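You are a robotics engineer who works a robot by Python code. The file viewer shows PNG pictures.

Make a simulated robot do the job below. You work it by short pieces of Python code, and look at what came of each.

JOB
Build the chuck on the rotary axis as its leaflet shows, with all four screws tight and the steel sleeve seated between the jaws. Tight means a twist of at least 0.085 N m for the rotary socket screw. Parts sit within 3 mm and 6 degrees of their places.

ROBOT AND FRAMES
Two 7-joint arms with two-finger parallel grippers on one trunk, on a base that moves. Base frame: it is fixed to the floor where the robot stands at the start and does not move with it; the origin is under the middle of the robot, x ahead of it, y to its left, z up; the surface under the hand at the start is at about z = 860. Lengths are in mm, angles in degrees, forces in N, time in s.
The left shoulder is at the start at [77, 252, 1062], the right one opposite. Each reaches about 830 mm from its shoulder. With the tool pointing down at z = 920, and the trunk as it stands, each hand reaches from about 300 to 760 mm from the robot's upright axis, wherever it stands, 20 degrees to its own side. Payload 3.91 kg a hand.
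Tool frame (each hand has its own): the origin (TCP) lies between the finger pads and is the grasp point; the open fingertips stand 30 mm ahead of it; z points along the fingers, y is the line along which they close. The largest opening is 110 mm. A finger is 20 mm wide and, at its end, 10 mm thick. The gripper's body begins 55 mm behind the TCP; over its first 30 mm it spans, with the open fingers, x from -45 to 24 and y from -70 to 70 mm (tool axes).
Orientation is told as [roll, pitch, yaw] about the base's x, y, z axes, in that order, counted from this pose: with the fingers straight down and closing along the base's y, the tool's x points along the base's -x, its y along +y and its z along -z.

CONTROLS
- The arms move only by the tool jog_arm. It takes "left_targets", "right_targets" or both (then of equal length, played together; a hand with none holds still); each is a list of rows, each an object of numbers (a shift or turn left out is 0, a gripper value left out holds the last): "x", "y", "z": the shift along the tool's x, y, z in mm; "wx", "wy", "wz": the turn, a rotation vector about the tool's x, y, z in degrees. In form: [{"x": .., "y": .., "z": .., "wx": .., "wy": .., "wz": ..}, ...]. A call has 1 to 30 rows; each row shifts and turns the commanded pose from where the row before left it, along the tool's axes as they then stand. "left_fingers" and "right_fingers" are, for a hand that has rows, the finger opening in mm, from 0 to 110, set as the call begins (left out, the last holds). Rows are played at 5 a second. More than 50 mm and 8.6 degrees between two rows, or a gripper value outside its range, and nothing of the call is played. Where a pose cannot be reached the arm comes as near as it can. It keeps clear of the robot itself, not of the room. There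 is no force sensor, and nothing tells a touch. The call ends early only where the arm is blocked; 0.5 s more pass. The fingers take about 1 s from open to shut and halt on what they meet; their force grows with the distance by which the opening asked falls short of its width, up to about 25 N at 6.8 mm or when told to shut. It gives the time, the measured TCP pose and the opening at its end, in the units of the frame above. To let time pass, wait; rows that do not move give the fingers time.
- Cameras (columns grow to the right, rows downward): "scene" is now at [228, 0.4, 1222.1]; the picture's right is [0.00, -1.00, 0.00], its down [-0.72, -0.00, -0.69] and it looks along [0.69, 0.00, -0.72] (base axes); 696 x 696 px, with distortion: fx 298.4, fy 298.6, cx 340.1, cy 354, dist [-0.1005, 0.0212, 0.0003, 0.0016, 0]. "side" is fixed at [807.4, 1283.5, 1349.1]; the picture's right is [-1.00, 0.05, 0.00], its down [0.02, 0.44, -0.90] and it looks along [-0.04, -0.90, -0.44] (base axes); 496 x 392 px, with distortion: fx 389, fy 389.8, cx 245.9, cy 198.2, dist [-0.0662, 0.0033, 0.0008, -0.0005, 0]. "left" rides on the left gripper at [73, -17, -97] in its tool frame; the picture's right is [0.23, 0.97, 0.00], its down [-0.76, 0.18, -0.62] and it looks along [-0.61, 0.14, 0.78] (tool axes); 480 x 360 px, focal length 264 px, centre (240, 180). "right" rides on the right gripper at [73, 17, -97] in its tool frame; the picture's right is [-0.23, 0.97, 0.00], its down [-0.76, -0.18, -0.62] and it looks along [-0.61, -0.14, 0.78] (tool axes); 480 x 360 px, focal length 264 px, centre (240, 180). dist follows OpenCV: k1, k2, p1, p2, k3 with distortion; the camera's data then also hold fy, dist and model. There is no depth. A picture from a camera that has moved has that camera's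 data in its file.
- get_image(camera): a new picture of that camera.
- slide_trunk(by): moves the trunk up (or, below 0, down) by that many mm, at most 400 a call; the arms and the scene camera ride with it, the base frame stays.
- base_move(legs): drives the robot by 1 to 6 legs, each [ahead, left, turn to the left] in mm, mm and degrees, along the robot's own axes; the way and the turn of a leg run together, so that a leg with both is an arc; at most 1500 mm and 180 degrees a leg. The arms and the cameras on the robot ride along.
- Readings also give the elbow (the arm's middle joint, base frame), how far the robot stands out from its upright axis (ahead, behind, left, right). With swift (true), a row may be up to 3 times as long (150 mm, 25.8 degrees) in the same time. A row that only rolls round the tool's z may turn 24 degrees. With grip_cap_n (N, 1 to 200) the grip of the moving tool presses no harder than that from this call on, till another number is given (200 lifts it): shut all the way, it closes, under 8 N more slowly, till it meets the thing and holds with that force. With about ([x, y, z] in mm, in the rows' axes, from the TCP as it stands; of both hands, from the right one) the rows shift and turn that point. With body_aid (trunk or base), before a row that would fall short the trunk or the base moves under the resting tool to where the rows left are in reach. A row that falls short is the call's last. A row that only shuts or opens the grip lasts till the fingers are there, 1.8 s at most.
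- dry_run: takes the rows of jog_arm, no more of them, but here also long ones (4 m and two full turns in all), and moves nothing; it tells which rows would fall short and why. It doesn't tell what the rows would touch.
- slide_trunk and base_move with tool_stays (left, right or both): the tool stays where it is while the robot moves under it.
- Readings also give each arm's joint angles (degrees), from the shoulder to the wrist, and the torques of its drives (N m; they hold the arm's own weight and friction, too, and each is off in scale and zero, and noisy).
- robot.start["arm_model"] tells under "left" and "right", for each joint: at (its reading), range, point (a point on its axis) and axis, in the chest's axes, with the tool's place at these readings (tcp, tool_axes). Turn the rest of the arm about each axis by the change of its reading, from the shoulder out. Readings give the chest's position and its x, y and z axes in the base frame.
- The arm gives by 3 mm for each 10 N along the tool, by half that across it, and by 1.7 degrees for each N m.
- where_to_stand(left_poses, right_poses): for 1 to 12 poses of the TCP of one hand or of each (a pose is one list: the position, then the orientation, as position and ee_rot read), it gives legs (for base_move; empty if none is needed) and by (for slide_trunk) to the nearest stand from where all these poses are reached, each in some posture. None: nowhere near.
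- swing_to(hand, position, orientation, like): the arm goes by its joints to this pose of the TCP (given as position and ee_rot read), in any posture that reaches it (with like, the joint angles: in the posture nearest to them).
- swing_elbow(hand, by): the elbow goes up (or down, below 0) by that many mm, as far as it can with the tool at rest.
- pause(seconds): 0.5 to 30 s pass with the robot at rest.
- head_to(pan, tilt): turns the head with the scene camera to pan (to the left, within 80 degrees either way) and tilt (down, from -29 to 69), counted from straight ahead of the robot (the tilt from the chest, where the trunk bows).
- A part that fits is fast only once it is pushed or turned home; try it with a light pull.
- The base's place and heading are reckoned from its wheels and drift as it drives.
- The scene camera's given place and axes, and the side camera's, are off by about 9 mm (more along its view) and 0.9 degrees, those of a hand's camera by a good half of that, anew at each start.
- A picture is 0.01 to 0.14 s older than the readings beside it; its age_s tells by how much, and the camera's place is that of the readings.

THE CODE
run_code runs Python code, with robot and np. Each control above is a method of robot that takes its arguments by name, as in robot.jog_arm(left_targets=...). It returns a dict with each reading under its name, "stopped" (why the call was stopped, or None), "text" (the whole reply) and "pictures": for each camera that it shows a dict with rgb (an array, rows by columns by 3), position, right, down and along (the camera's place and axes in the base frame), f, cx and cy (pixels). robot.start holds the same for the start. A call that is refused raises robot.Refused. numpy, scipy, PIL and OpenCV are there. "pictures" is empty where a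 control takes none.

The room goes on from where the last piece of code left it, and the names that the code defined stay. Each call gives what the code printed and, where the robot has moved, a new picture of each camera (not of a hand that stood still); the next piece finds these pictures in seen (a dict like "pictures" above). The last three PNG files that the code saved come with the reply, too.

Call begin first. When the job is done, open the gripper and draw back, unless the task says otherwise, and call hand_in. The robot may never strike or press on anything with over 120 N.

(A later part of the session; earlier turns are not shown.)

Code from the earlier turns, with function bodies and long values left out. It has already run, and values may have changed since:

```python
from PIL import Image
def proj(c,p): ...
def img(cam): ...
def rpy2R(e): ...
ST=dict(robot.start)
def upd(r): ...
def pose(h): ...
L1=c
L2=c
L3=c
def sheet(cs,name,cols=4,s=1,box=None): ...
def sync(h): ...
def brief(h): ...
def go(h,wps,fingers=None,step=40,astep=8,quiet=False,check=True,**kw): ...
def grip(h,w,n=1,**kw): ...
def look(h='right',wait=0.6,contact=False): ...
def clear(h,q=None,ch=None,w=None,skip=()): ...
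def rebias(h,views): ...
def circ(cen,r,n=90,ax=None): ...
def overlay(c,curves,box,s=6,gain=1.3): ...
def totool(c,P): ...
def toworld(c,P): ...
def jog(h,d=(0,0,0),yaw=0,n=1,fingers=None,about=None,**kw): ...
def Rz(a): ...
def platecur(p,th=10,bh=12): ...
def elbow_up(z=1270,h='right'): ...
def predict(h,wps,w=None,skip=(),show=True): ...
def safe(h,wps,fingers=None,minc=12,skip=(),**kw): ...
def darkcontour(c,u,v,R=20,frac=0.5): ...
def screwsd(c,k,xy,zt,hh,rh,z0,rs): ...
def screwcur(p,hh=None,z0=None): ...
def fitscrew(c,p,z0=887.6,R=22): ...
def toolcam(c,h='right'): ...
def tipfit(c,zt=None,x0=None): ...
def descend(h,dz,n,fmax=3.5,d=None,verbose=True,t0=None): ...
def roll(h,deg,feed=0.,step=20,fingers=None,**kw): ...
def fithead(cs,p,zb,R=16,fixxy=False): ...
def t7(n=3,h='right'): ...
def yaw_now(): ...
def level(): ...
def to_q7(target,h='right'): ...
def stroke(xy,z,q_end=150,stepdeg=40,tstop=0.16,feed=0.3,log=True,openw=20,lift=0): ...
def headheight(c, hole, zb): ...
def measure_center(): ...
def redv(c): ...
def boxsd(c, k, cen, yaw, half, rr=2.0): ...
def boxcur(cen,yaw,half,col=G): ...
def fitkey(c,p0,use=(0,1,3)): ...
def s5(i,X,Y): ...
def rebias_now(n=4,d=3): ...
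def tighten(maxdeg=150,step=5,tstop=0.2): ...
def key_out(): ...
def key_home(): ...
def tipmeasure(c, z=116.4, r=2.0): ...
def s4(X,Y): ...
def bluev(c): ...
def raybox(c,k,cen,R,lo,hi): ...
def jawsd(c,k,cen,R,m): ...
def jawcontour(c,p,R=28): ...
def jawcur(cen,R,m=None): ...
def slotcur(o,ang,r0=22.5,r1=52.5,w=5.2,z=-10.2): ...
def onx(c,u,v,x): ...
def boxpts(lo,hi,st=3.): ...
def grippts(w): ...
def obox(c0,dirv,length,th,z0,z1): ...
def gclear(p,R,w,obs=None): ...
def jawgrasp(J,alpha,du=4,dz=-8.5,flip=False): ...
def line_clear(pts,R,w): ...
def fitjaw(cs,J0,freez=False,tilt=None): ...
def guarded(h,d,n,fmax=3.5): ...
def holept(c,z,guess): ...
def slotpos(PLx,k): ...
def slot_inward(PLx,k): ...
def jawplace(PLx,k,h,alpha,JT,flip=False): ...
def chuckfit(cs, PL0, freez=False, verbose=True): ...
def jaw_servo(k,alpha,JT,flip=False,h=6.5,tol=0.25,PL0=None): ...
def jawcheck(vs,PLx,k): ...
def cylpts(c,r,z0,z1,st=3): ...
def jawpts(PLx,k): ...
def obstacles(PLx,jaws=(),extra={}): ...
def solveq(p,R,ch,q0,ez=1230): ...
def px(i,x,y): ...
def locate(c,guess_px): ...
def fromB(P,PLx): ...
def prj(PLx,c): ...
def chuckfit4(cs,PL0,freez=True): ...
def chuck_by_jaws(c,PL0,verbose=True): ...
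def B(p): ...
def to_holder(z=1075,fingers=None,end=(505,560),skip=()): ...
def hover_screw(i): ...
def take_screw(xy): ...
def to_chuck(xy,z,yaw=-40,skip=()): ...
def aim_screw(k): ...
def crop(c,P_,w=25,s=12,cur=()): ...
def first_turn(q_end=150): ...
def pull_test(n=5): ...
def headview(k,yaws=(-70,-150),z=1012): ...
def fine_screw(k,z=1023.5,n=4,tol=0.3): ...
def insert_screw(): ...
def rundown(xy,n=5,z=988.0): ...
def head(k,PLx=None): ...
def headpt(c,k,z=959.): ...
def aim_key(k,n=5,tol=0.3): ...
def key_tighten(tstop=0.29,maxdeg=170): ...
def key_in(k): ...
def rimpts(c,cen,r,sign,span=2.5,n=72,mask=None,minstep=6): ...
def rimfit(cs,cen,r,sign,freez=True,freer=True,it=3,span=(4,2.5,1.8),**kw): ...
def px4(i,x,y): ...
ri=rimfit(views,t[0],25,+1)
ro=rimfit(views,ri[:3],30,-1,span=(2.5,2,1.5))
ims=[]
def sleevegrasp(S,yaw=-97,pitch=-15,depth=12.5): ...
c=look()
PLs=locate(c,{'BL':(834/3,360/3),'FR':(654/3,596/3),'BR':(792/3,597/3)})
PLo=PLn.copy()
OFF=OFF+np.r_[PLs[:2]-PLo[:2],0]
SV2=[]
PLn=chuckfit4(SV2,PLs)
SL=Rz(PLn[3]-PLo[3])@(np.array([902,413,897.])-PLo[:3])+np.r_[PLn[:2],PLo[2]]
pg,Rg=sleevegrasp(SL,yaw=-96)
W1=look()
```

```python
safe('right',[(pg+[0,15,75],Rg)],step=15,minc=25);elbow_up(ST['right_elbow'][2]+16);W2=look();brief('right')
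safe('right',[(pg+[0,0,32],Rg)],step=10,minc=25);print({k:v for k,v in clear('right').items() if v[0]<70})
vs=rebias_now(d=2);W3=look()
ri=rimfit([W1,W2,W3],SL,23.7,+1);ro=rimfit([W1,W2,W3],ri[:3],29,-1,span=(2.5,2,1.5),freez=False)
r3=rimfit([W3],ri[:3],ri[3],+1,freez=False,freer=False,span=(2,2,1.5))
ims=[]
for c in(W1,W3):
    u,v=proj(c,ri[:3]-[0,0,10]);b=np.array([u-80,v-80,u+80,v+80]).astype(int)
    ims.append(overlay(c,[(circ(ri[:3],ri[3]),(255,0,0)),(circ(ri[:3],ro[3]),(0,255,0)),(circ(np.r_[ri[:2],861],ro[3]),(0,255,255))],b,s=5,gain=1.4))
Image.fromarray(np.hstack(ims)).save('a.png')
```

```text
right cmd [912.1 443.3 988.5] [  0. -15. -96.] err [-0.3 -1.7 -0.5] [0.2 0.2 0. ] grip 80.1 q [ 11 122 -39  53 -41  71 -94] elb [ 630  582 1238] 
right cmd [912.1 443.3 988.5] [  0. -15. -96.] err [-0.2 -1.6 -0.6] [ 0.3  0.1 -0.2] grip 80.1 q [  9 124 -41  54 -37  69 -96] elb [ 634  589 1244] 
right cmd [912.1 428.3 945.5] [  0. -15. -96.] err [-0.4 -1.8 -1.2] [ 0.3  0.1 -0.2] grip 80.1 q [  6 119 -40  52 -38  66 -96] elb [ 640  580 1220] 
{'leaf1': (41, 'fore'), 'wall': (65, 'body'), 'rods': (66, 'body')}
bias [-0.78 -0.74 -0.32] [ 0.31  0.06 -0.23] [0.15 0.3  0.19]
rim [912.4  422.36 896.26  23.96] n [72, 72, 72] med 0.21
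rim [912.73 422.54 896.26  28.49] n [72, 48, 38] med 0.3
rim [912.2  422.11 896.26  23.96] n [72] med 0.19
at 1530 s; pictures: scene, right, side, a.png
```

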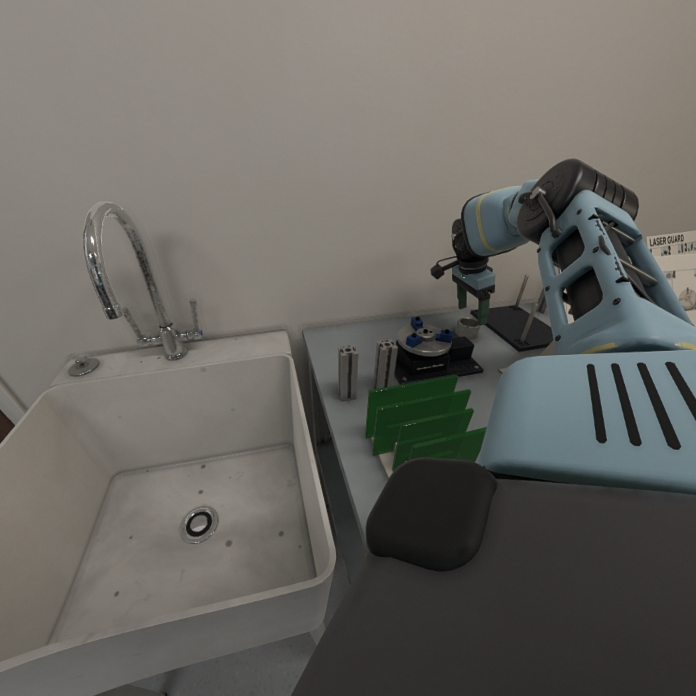

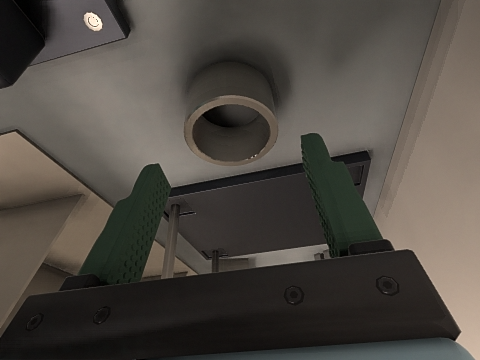

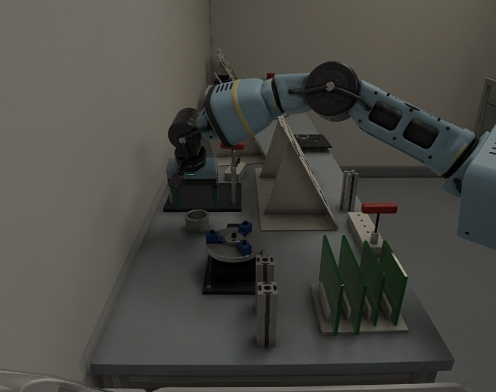

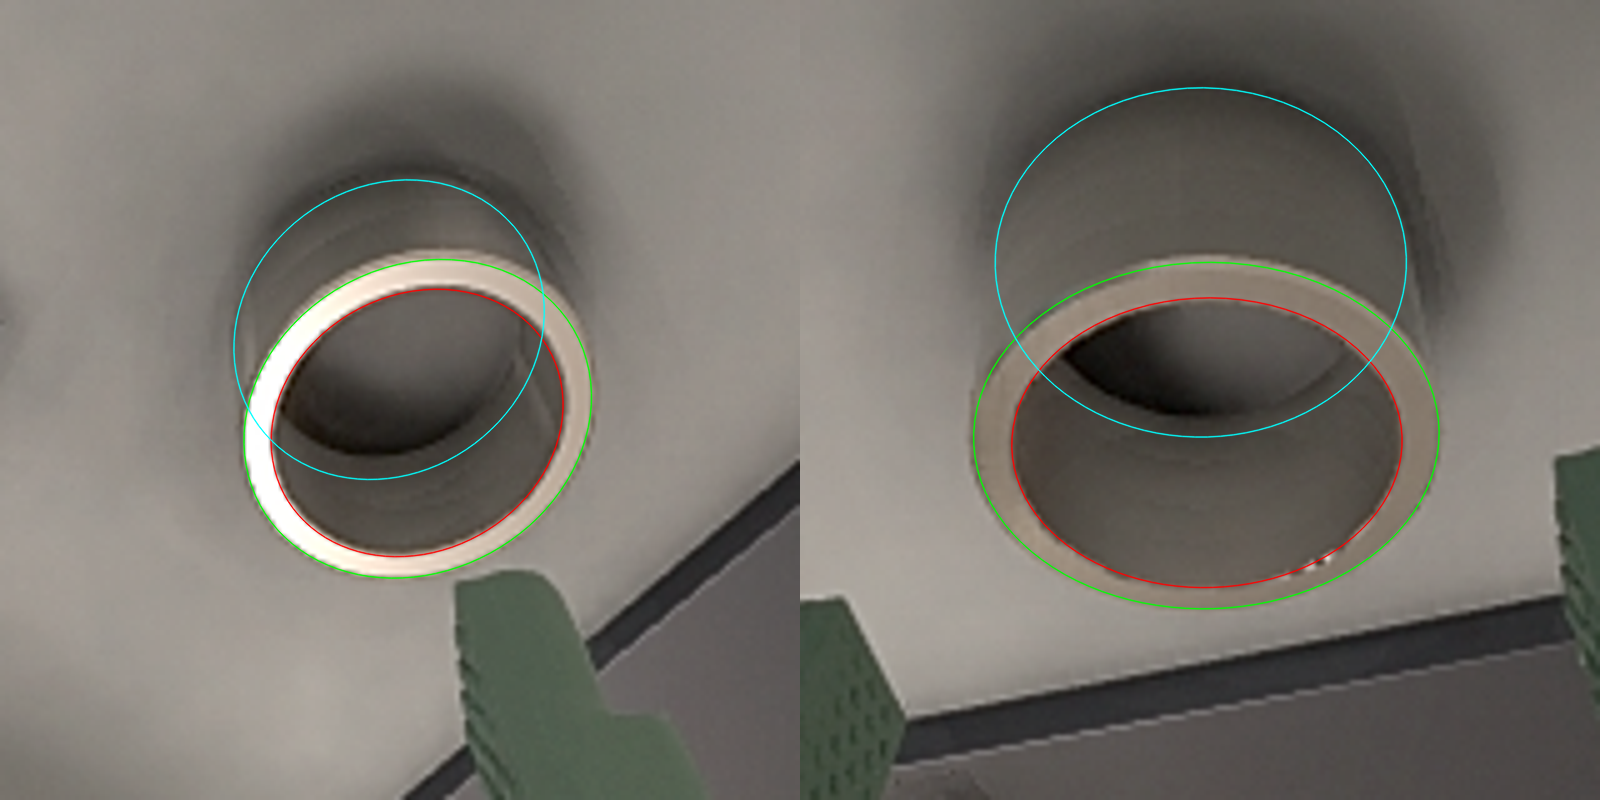

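```python
SL=np.array([912.3,422.2,896.3])
pg,Rg=sleevegrasp(SL,yaw=-96,depth=13)
go('right',[(pg+[0,0,24],Rg)],fingers=72,step=5,quiet=True)
assert guarded('right',[0,0,-24],8);print({k:v for k,v in clear('right').items() if v[0]<50})
c=look();r0=rimfit([c],SL,23.96,+1,freez=False,freer=False,span=(2,2,1.5));print(totool(c,r0[:3]))
print(grip('right',63),grip('right',45,n=3));brief('right')
c1=look();r1=rimfit([c1],r0[:3],23.96,+1,freez=False,freer=False,span=(2,2,1.5));ST_=totool(c1,r1[:3])[0];print(ST_)
RS=c1['R'].T
jog('right',[0,0,12],n=4);jog('right',[0,8,30],n=3)
c2=look();r2=rimfit([c2],toworld(c2,ST_)[0],23.96,+1,freez=False,freer=False,span=(2,2,1.5));print(totool(c2,r2[:3]),ST['right_grip_width'])
def slcur(c,ST_):
    t=toworld(c,ST_)[0];R=c['R']@RS
    return [(circ([0,0,0],23.96)@R.T+t,(255,0,0)),(circ([0,0,-1],29.7)@R.T+t,(0,255,0)),(circ([0,0,-34.5],29.7)@R.T+t,(0,255,255))]
Image.fromarray(np.hstack([overlay(cc,slcur(cc,ST_),np.array([140,60,320,240]),s=4.5,gain=1.6) for cc in(c1,c2)])).save('a.png')
```

```text
[-1.1 -0.8  0.1] [ 1.4  0.6 -0.1] [-0. -0.  0.] [-0.5  0.2 -0.3] [ 0.1 -0.1  0. ] [ 0.1  0.3 -0. ] [-1.  -0.3  0.8] 
{'leaf1': (31, 'fore')}
rim [912.43 421.87 896.3   23.96] n [72] med 0.2
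[[-0.6   0.3  16.71]]
63.4 58.1
right cmd [912.8 426.9 912.3] [  0. -15. -96.] err [-0.1 -0.8  0.1] [-0.1 -0.2  0.2] grip 58.1 q [  3 117 -37  53 -40  62 -94] elb [ 647  578 1202] 
rim [912.53 421.89 896.3   23.96] n [72] med 0.21
[-0.57  0.4  16.71]
rim [912.9  430.27 937.94  23.96] n [55] med 0.19
[[-0.25  0.46 16.63]] 58.1
at 1541 s; pictures: scene, right, side, a.png
```

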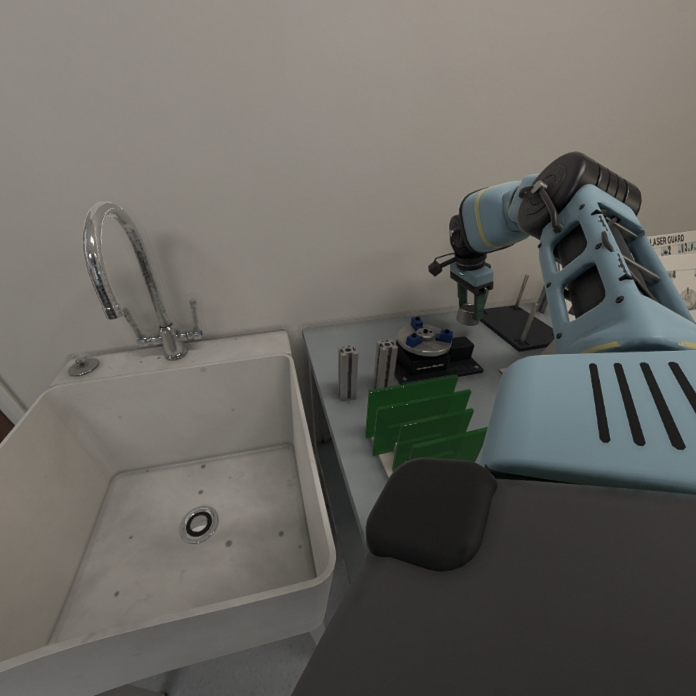

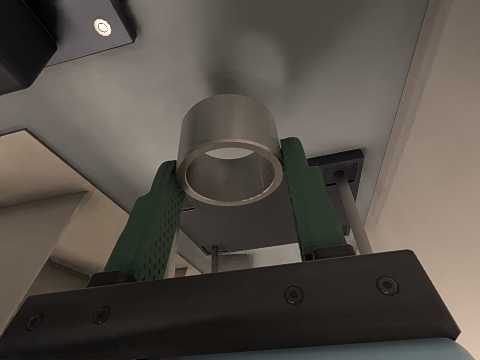

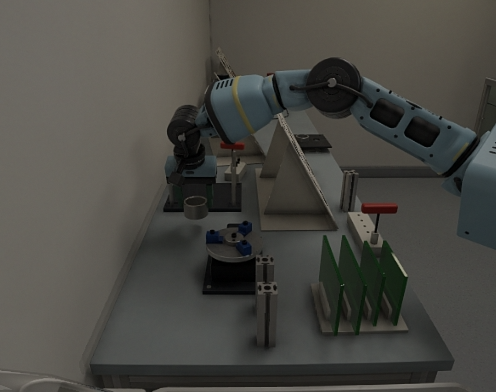

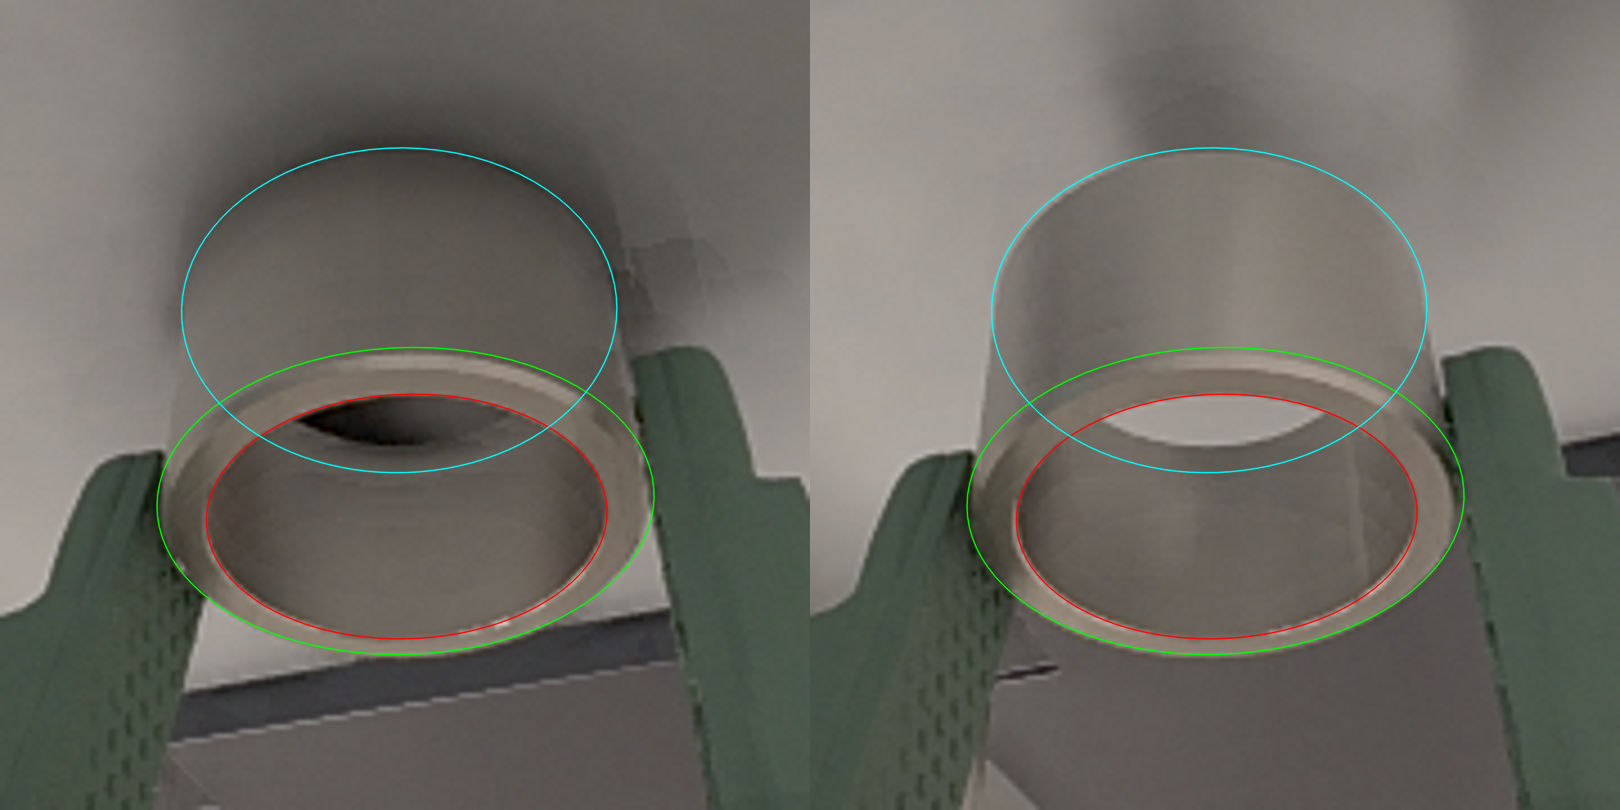

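```python
Rp=rpy2R([0,-15,-66]);print('sleeve axis',(Rp@RS)[:,2])
def sl_tcp(top): return np.array(top,float)-Rp@ST_
safe('right',[(pg+[0,25,135],Rg)],step=15,minc=25,quiet=True)
safe('right',[(sl_tcp([860,560,1035]),Rp)],step=15,minc=25,quiet=True);elbow_up(1275)
back=Rz(-66)@[1,0,0]
safe('right',[(sl_tcp(np.r_[PLn[:2],1025]+back*45),Rp)],step=12,minc=20)
vs=rebias_now(d=2);X1=look();PLx=chuckfit4(vs[2:]+[X1],PLn,freez=False)
safe('right',[(sl_tcp(np.r_[PLx[:2],1012]),Rp)],step=8,minc=20)
X2=look()
cur=lambda c:platecur(PLx)[:]+[(circ(head(j,PLx),4.5),(0,255,0)) for j in range(3)]+slcur(c,ST_)
Image.fromarray(np.hstack([overlay(cc,cur(cc),np.array([110,0,350,240]),s=4,gain=1.5) for cc in(X1,X2)])).save('a.png')
```

```text
sleeve axis [ 0. -0.  1.]
right cmd [ 846.8  583.2 1041. ] [  0. -15. -66.] err [0.5 1.4 0.2] [ 0.1  0.  -0.3] grip 58.1 q [ 40 134 -36  96 -62  68 -90] elb [ 539  559 1315] 
bias [-0.25  0.44 -0.84] [-0.04 -0.1  -0.21] [-0.02 -0.08  0.22]
chuck [830.66 619.48 948.   -96.42] [('h0', [-1.1, -0.7]), ('h2', [-0.8, -0.6]), ('FR', [-0.8, -0.3]), ('h0', [0.2, 0.2]), ('h2', [0.4, 0.1]), ('FR', [0.2, 0.2]), ('h0', [0.0, 0.2]), ('h2', [0.3, 0.1]), ('FR', [0.1, 0.2])]
right cmd [ 828.3  623.8 1028. ] [  0. -15. -66.] err [-0.5 -1.6 -0.3] [-0.1 -0.1  0.4] grip 58.1 q [ 41 134 -33 104 -66  69 -81] elb [ 538  558 1312]
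at 1551 s; pictures: scene, right, side, a.png
```

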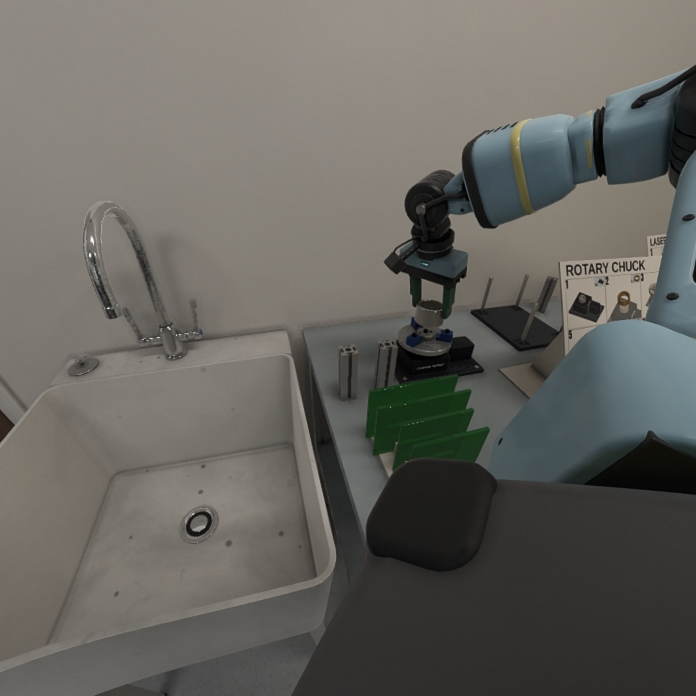

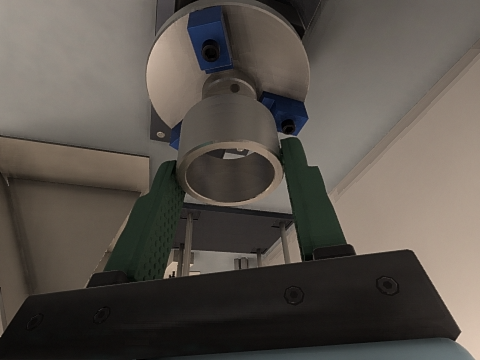

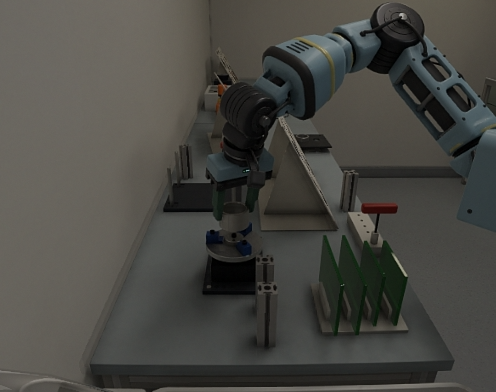

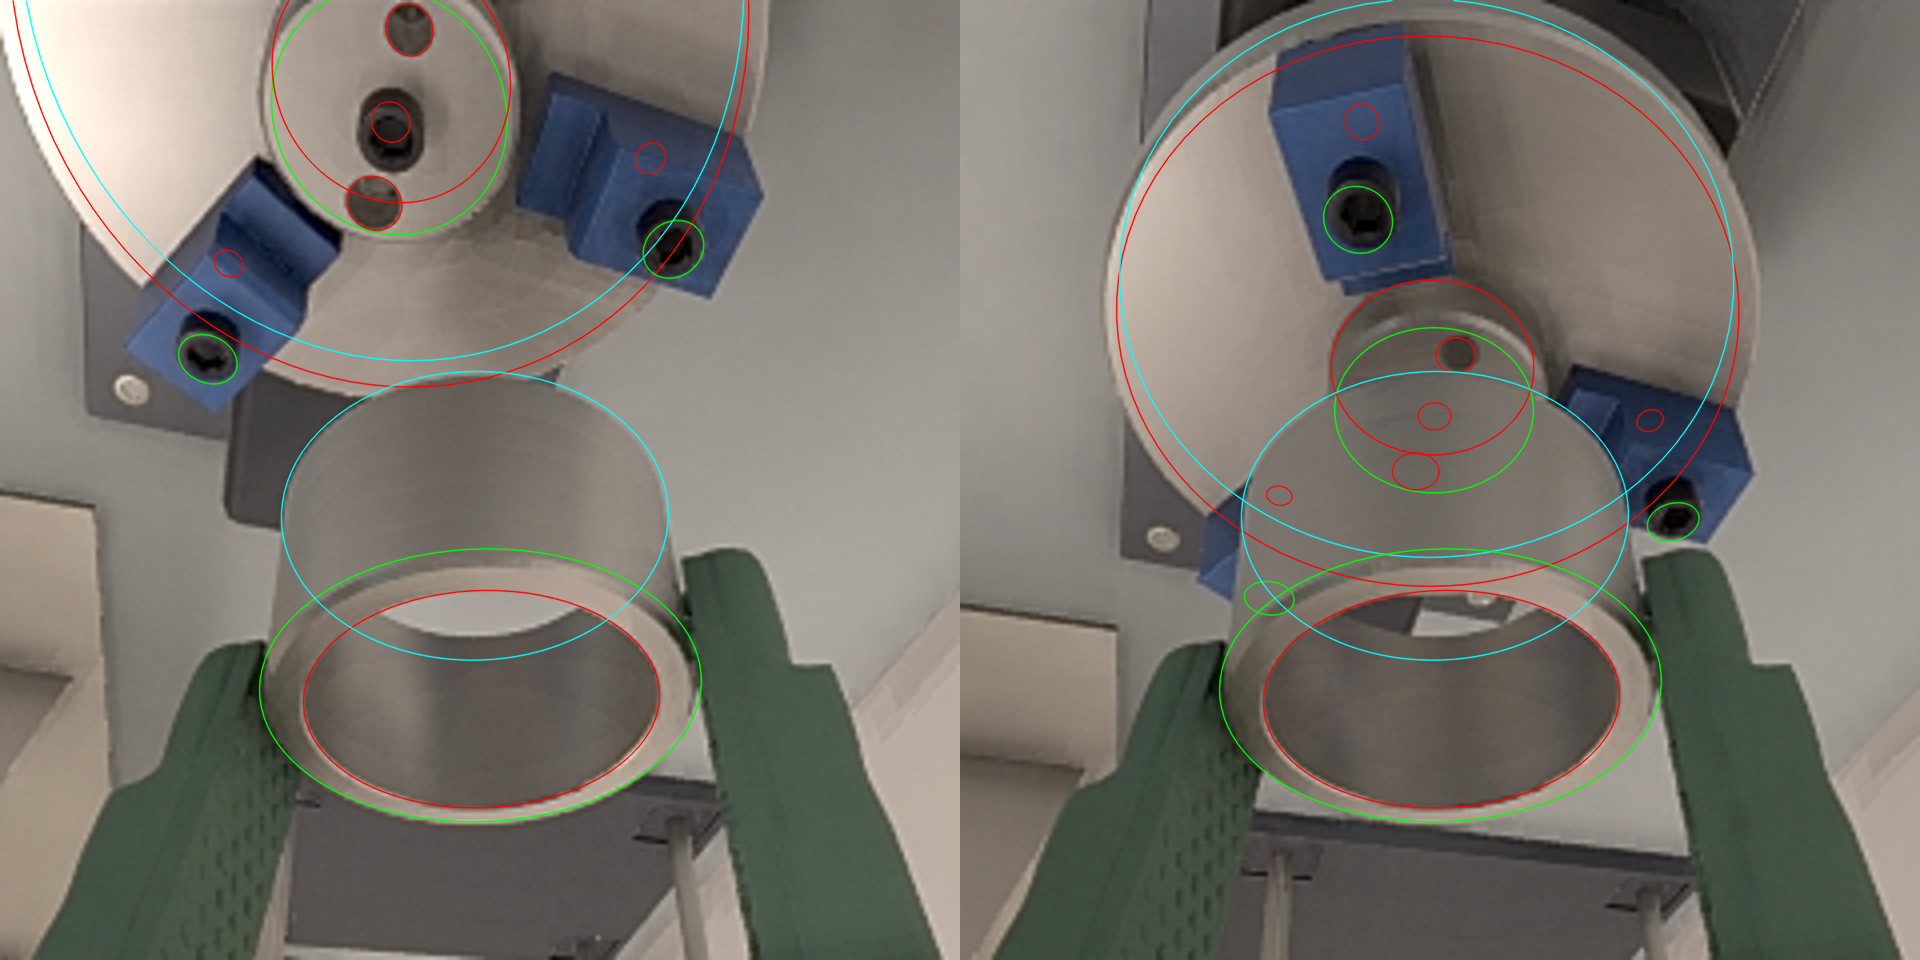

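```python
go('right',[(sl_tcp([830.75,619.7,995]),Rp)],step=4)
X3=look();PLy=PLx.copy()
r=rimfit([X3],np.r_[PLx[:2],938],57,-1,freez=False,freer=True,span=(4,2.5,2),mask=lambda d:d@back<0.1 and d@back>-0.75);print('sleeve',toworld(X3,ST_))
o=descend('right',1,20,fmax=3.5)
X4=look(contact=True);print('top',toworld(X4,ST_));brief('right')
Image.fromarray(np.hstack([overlay(cc,slcur(cc,ST_)+[(circ(head(j,PLx),4.5),(0,255,0)) for j in range(3)],np.array([110,0,350,240]),s=4,gain=1.5) for cc in(X3,X4)])).save('a.png')
```

```text
right cmd [ 828.4  624.  1011. ] [  0. -15. -66.] err [-0.7 -1.2  0.4] [-0.1 -0.1  0.4] grip 58.1 q [ 40 132 -34 105 -67  67 -80] elb [ 545  552 1305] 
rim [832.18 620.61 938.    56.22] n [18] med 0.13
sleeve [[830.57 619.42 995.08]]
z1010.0 ez-1.1 F(0.0 0.0 0.0) | z1009.0 ez0.9 F(0.7 0.4 -0.1) | z1008.0 ez-1.0 F(-2.5 -0.2 1.1) | z1007.0 ez0.3 F(0.2 0.4 -0.5) | z1006.0 ez-0.8 F(0.8 0.2 -0.0) | z1005.0 ez-0.3 F(0.9 0.4 -0.2) | z1004.0 ez-0.8 F(-1.8 -1.4 -0.2) | z1003.0 ez-0.4 F(0.8 0.3 0.4) | z1002.0 ez0.2 F(0.0 0.4 -0.2) | z1001.0 ez0.1 F(-3.4 -1.1 0.8) | z1000.0 ez0.8 F(0.8 0.5 0.5) | z999.0 ez-0.6 F(0.0 0.3 -0.8) | z998.0 ez-0.3 F(0.2 0.1 0.2) | z997.0 ez0.2 F(1.1 0.4 -0.5) | z996.0 ez1.2 F(1.5 1.3 -4.8) | contact

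top [[830.15 619.38 981.59]]
right cmd [828.4 624.  996. ] [  0. -15. -66.] err [-0.9 -0.3  1.2] [-0.1 -0.1  0.3] grip 58.1 q [ 39 131 -34 105 -68  65 -78] elb [ 547  552 1302]
at 1560 s; pictures: scene, right, side, a.png
```

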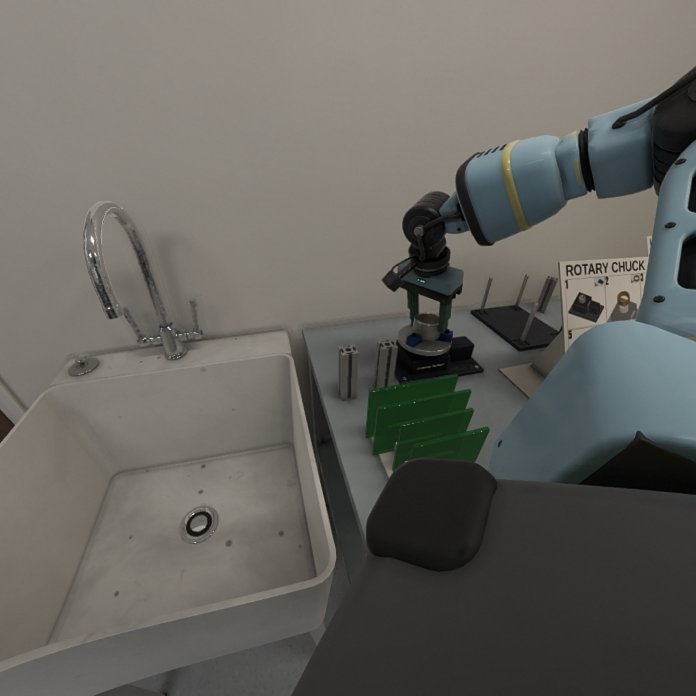

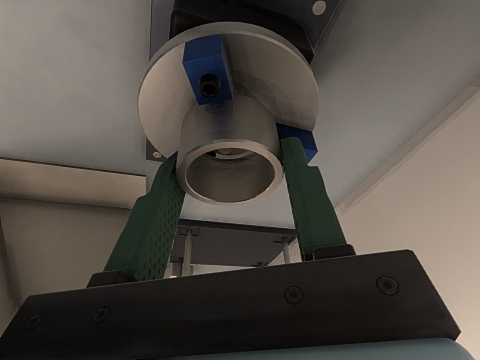

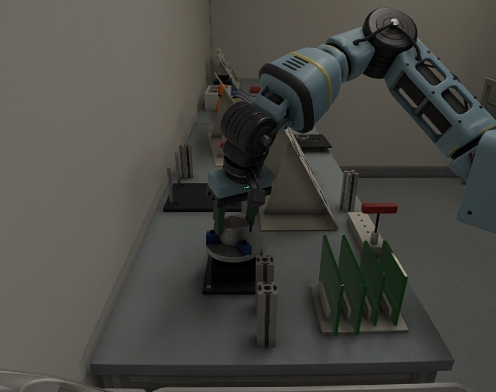

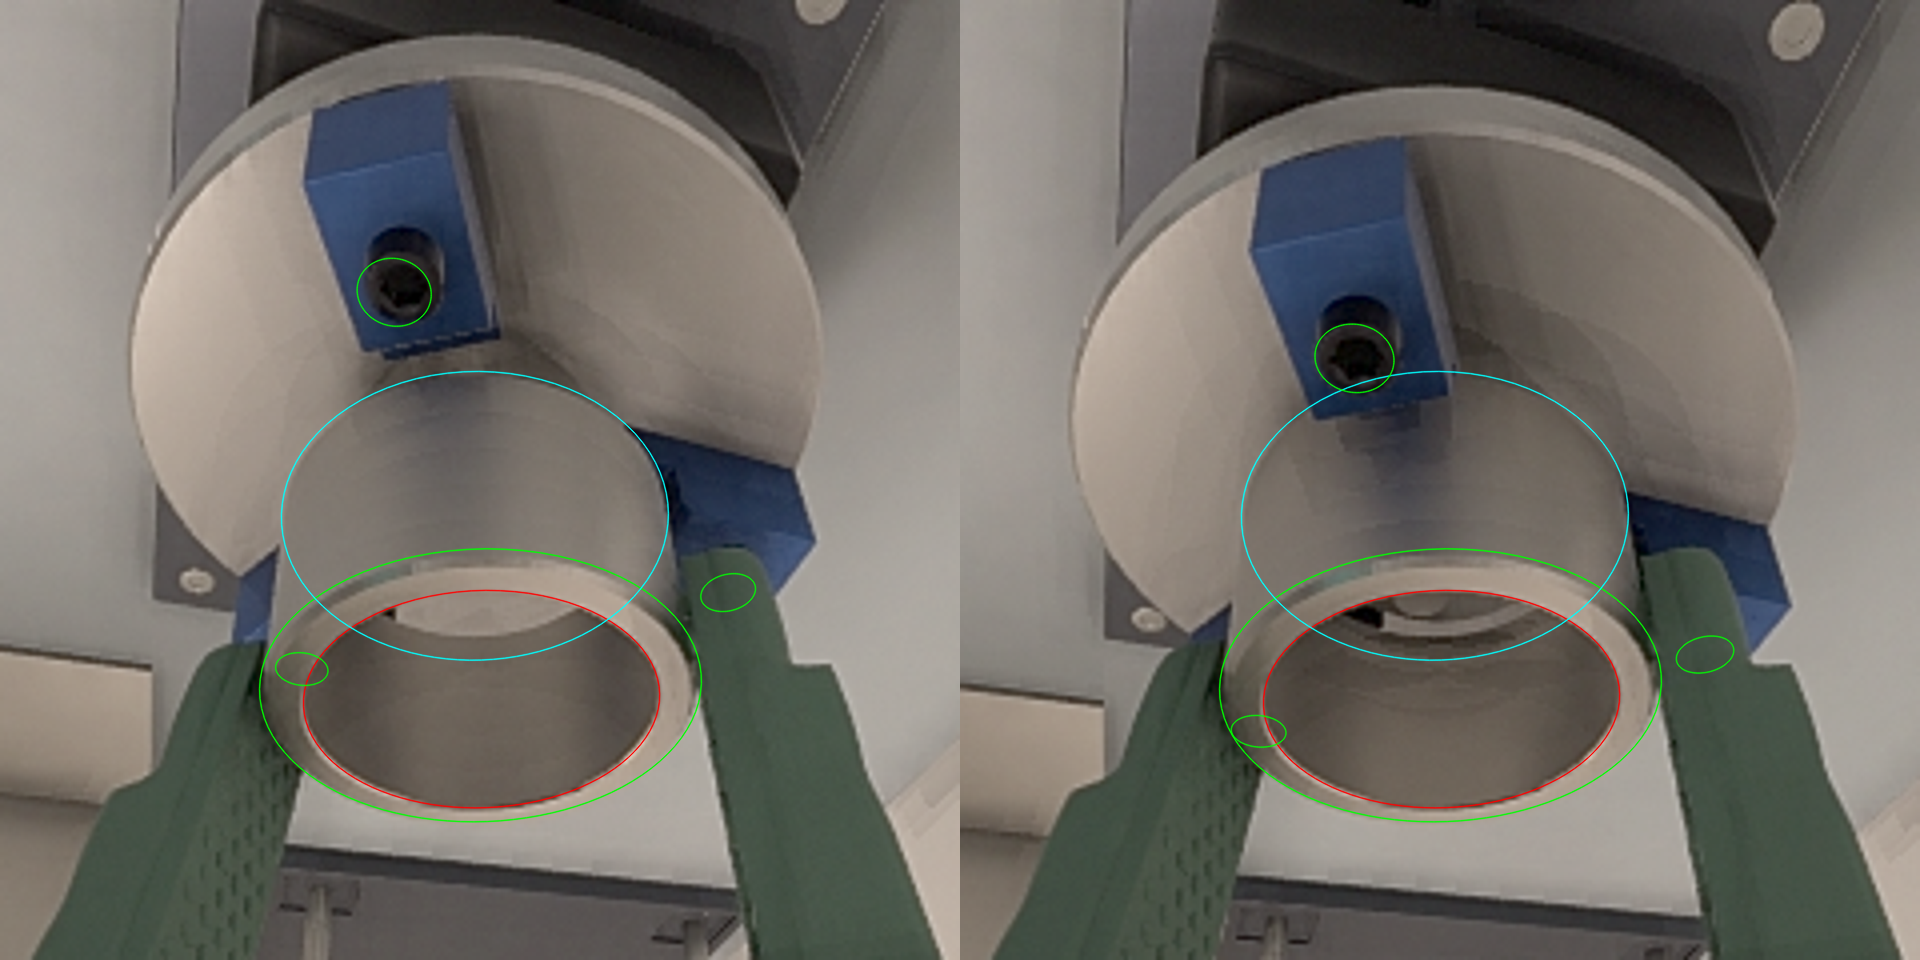

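```python
jog('right',[0,0,0.4]);print(grip('right',62),grip('right',72))
jog('right',[0,0,20],n=5);jog('right',[0,0,30],n=3)
FV=[]
for P_,e in (([835,615,1050],[0,-5,-66]),([830,620,1055],[0,10,-125]),([800,622,1055],[0,15,-178]),([835,625,1050],[0,0,-15])):
    if e[2]==-15: safe('right',[([830,620,1060],[0,0,-100])],step=20,minc=20,quiet=True)
    safe('right',[(P_,e)],fingers=100,step=20,minc=20,quiet=True);FV.append(look())
rebias('right',FV)
PLf=chuckfit4(FV,PLx)
rf=rimfit(FV,np.r_[PLx[:2],981.3],23.96,+1,freer=False,span=(2.5,2,1.5))
print('sleeve top - boss centre',rf[:3]-PLf[:3])
Image.fromarray(np.vstack([np.hstack([overlay(cc,[],np.array([110,0,370,240]),s=3.5,gain=1.4) for cc in FV[i:i+2]]) for i in(0,2)])).save('a.png')
```

```text
62.4 72.4
bias [-0.84  0.22 -0.48] [-0.06  0.02  0.34] [ 0.16  0.05 -0.34]
chuck [831.58 619.14 947.24 -96.49] [('h2', [1.3, -0.1]), ('FR', [1.0, 0.1]), ('h2', [-0.1, -0.3]), ('FL', [0.7, 0.0]), ('FR', [0.6, -0.1]), ('BL', [0.5, 0.1]), ('h0', [-0.4, 0.8]), ('h2', [0.4, 1.3]), ('FR', [0.3, 0.3]), ('BR', [0.4, 0.9]), ('h0', [0.3, -0.0]), ('h2', [-0.1, 0.1]), ('FR', [0.0, 0.2]), ('BR', [-0.1, 0.1])]
rim [830.51 619.   980.35  23.96] n [71, 64, 70, 72] med 0.2
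sleeve top - boss centre [-1.06 -0.14 33.11]
at 1577 s; pictures: scene, right, side, a.png
```

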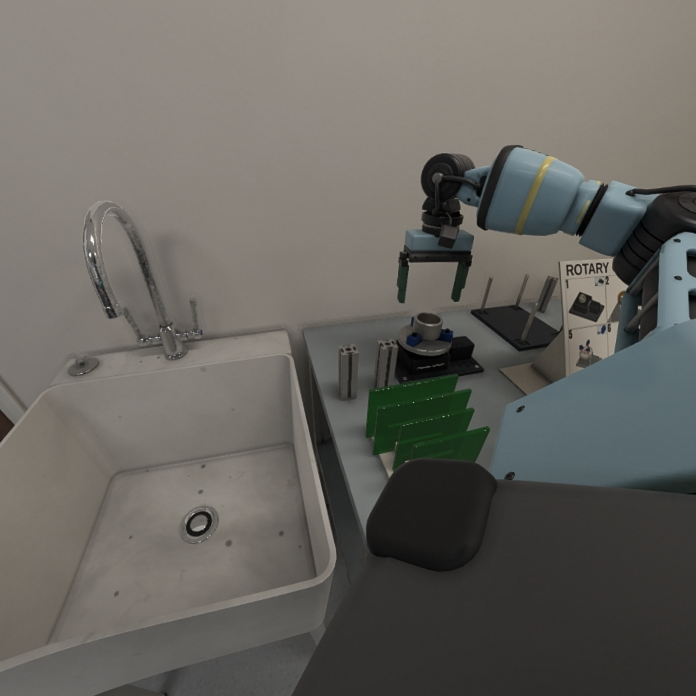

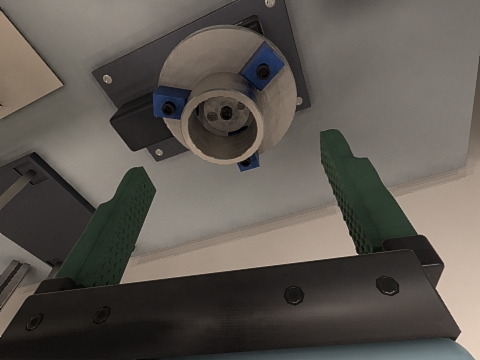

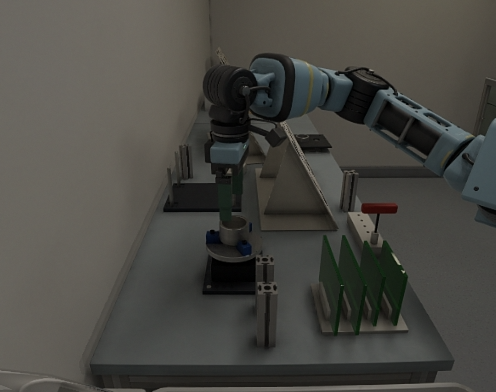

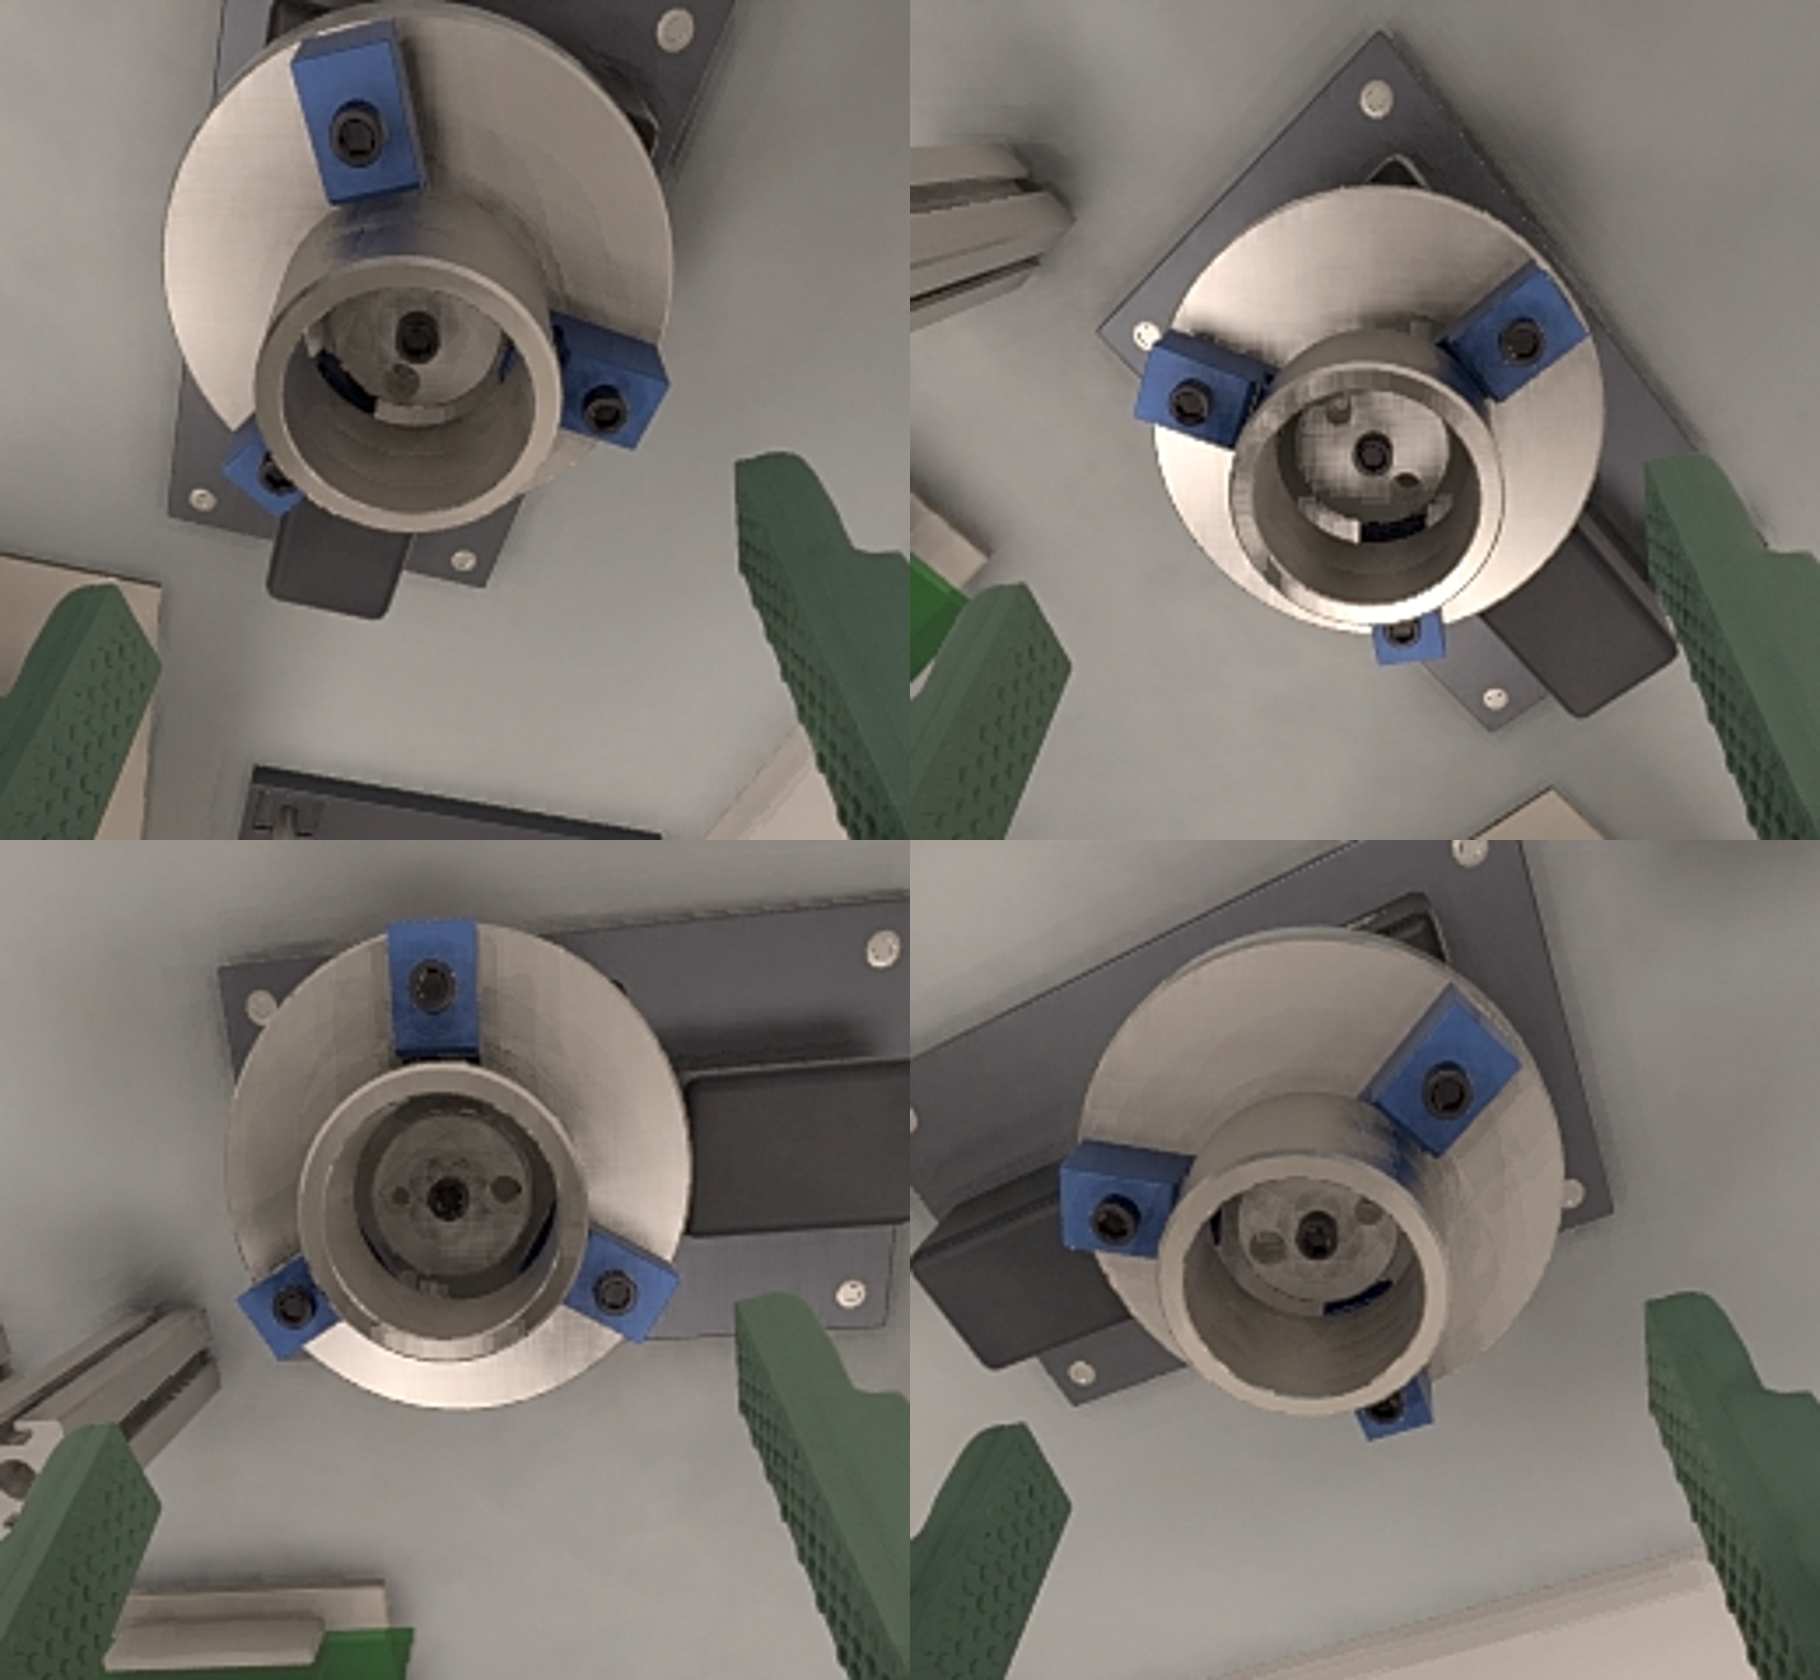

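```python
safe('right',[([820,640,1090],[0,0,-60])],fingers=110,step=25,quiet=True);elbow_up(1290)
safe('right',[([790,775,1180],[5,0,-78])],step=25)
upd(robot.base_move(legs=[[float(-110*np.cos(np.radians(38.9))),float(110*np.sin(np.radians(38.9))),0.]]));upd(robot.pause(seconds=3));sync('right');sync('left')
print(ST['robot x, y, heading'],ST['stopped'],ST['right_grip_width'],ST['left_grip_width'],pose('right')[0],pose('left')[0])
a=robot.start['pictures']['side'];b=img('side')
Image.fromarray(np.hstack([overlay(x,[],np.array([110,40,440,370]),s=2.9,gain=1.7) for x in(a,b)])).save('a.png')
s=img('scene');u,v=proj(s,PLn[:3]);Image.fromarray(overlay(s,[],np.array([u-70,v-50,u+70,v+70]).astype(int),s=7,gain=1.6)).save('b.png')
```

```text
right cmd [ 790.  775. 1180.] [  5.   0. -78.] err [-0.6  0.9 -0.9] [-0.2  0.1 -0.1] grip 109.9 q [ 38 134   1  96 -48  90 -58] elb [ 543  573 1324] 
[62.3, 907.3, 39.1] None 109.9 109.8 [ 680.2  775.3 1178.3] [ 154.8 1363.7 1192.7]
at 1586 s; pictures: scene, right, left, side, a.png, b.png
```

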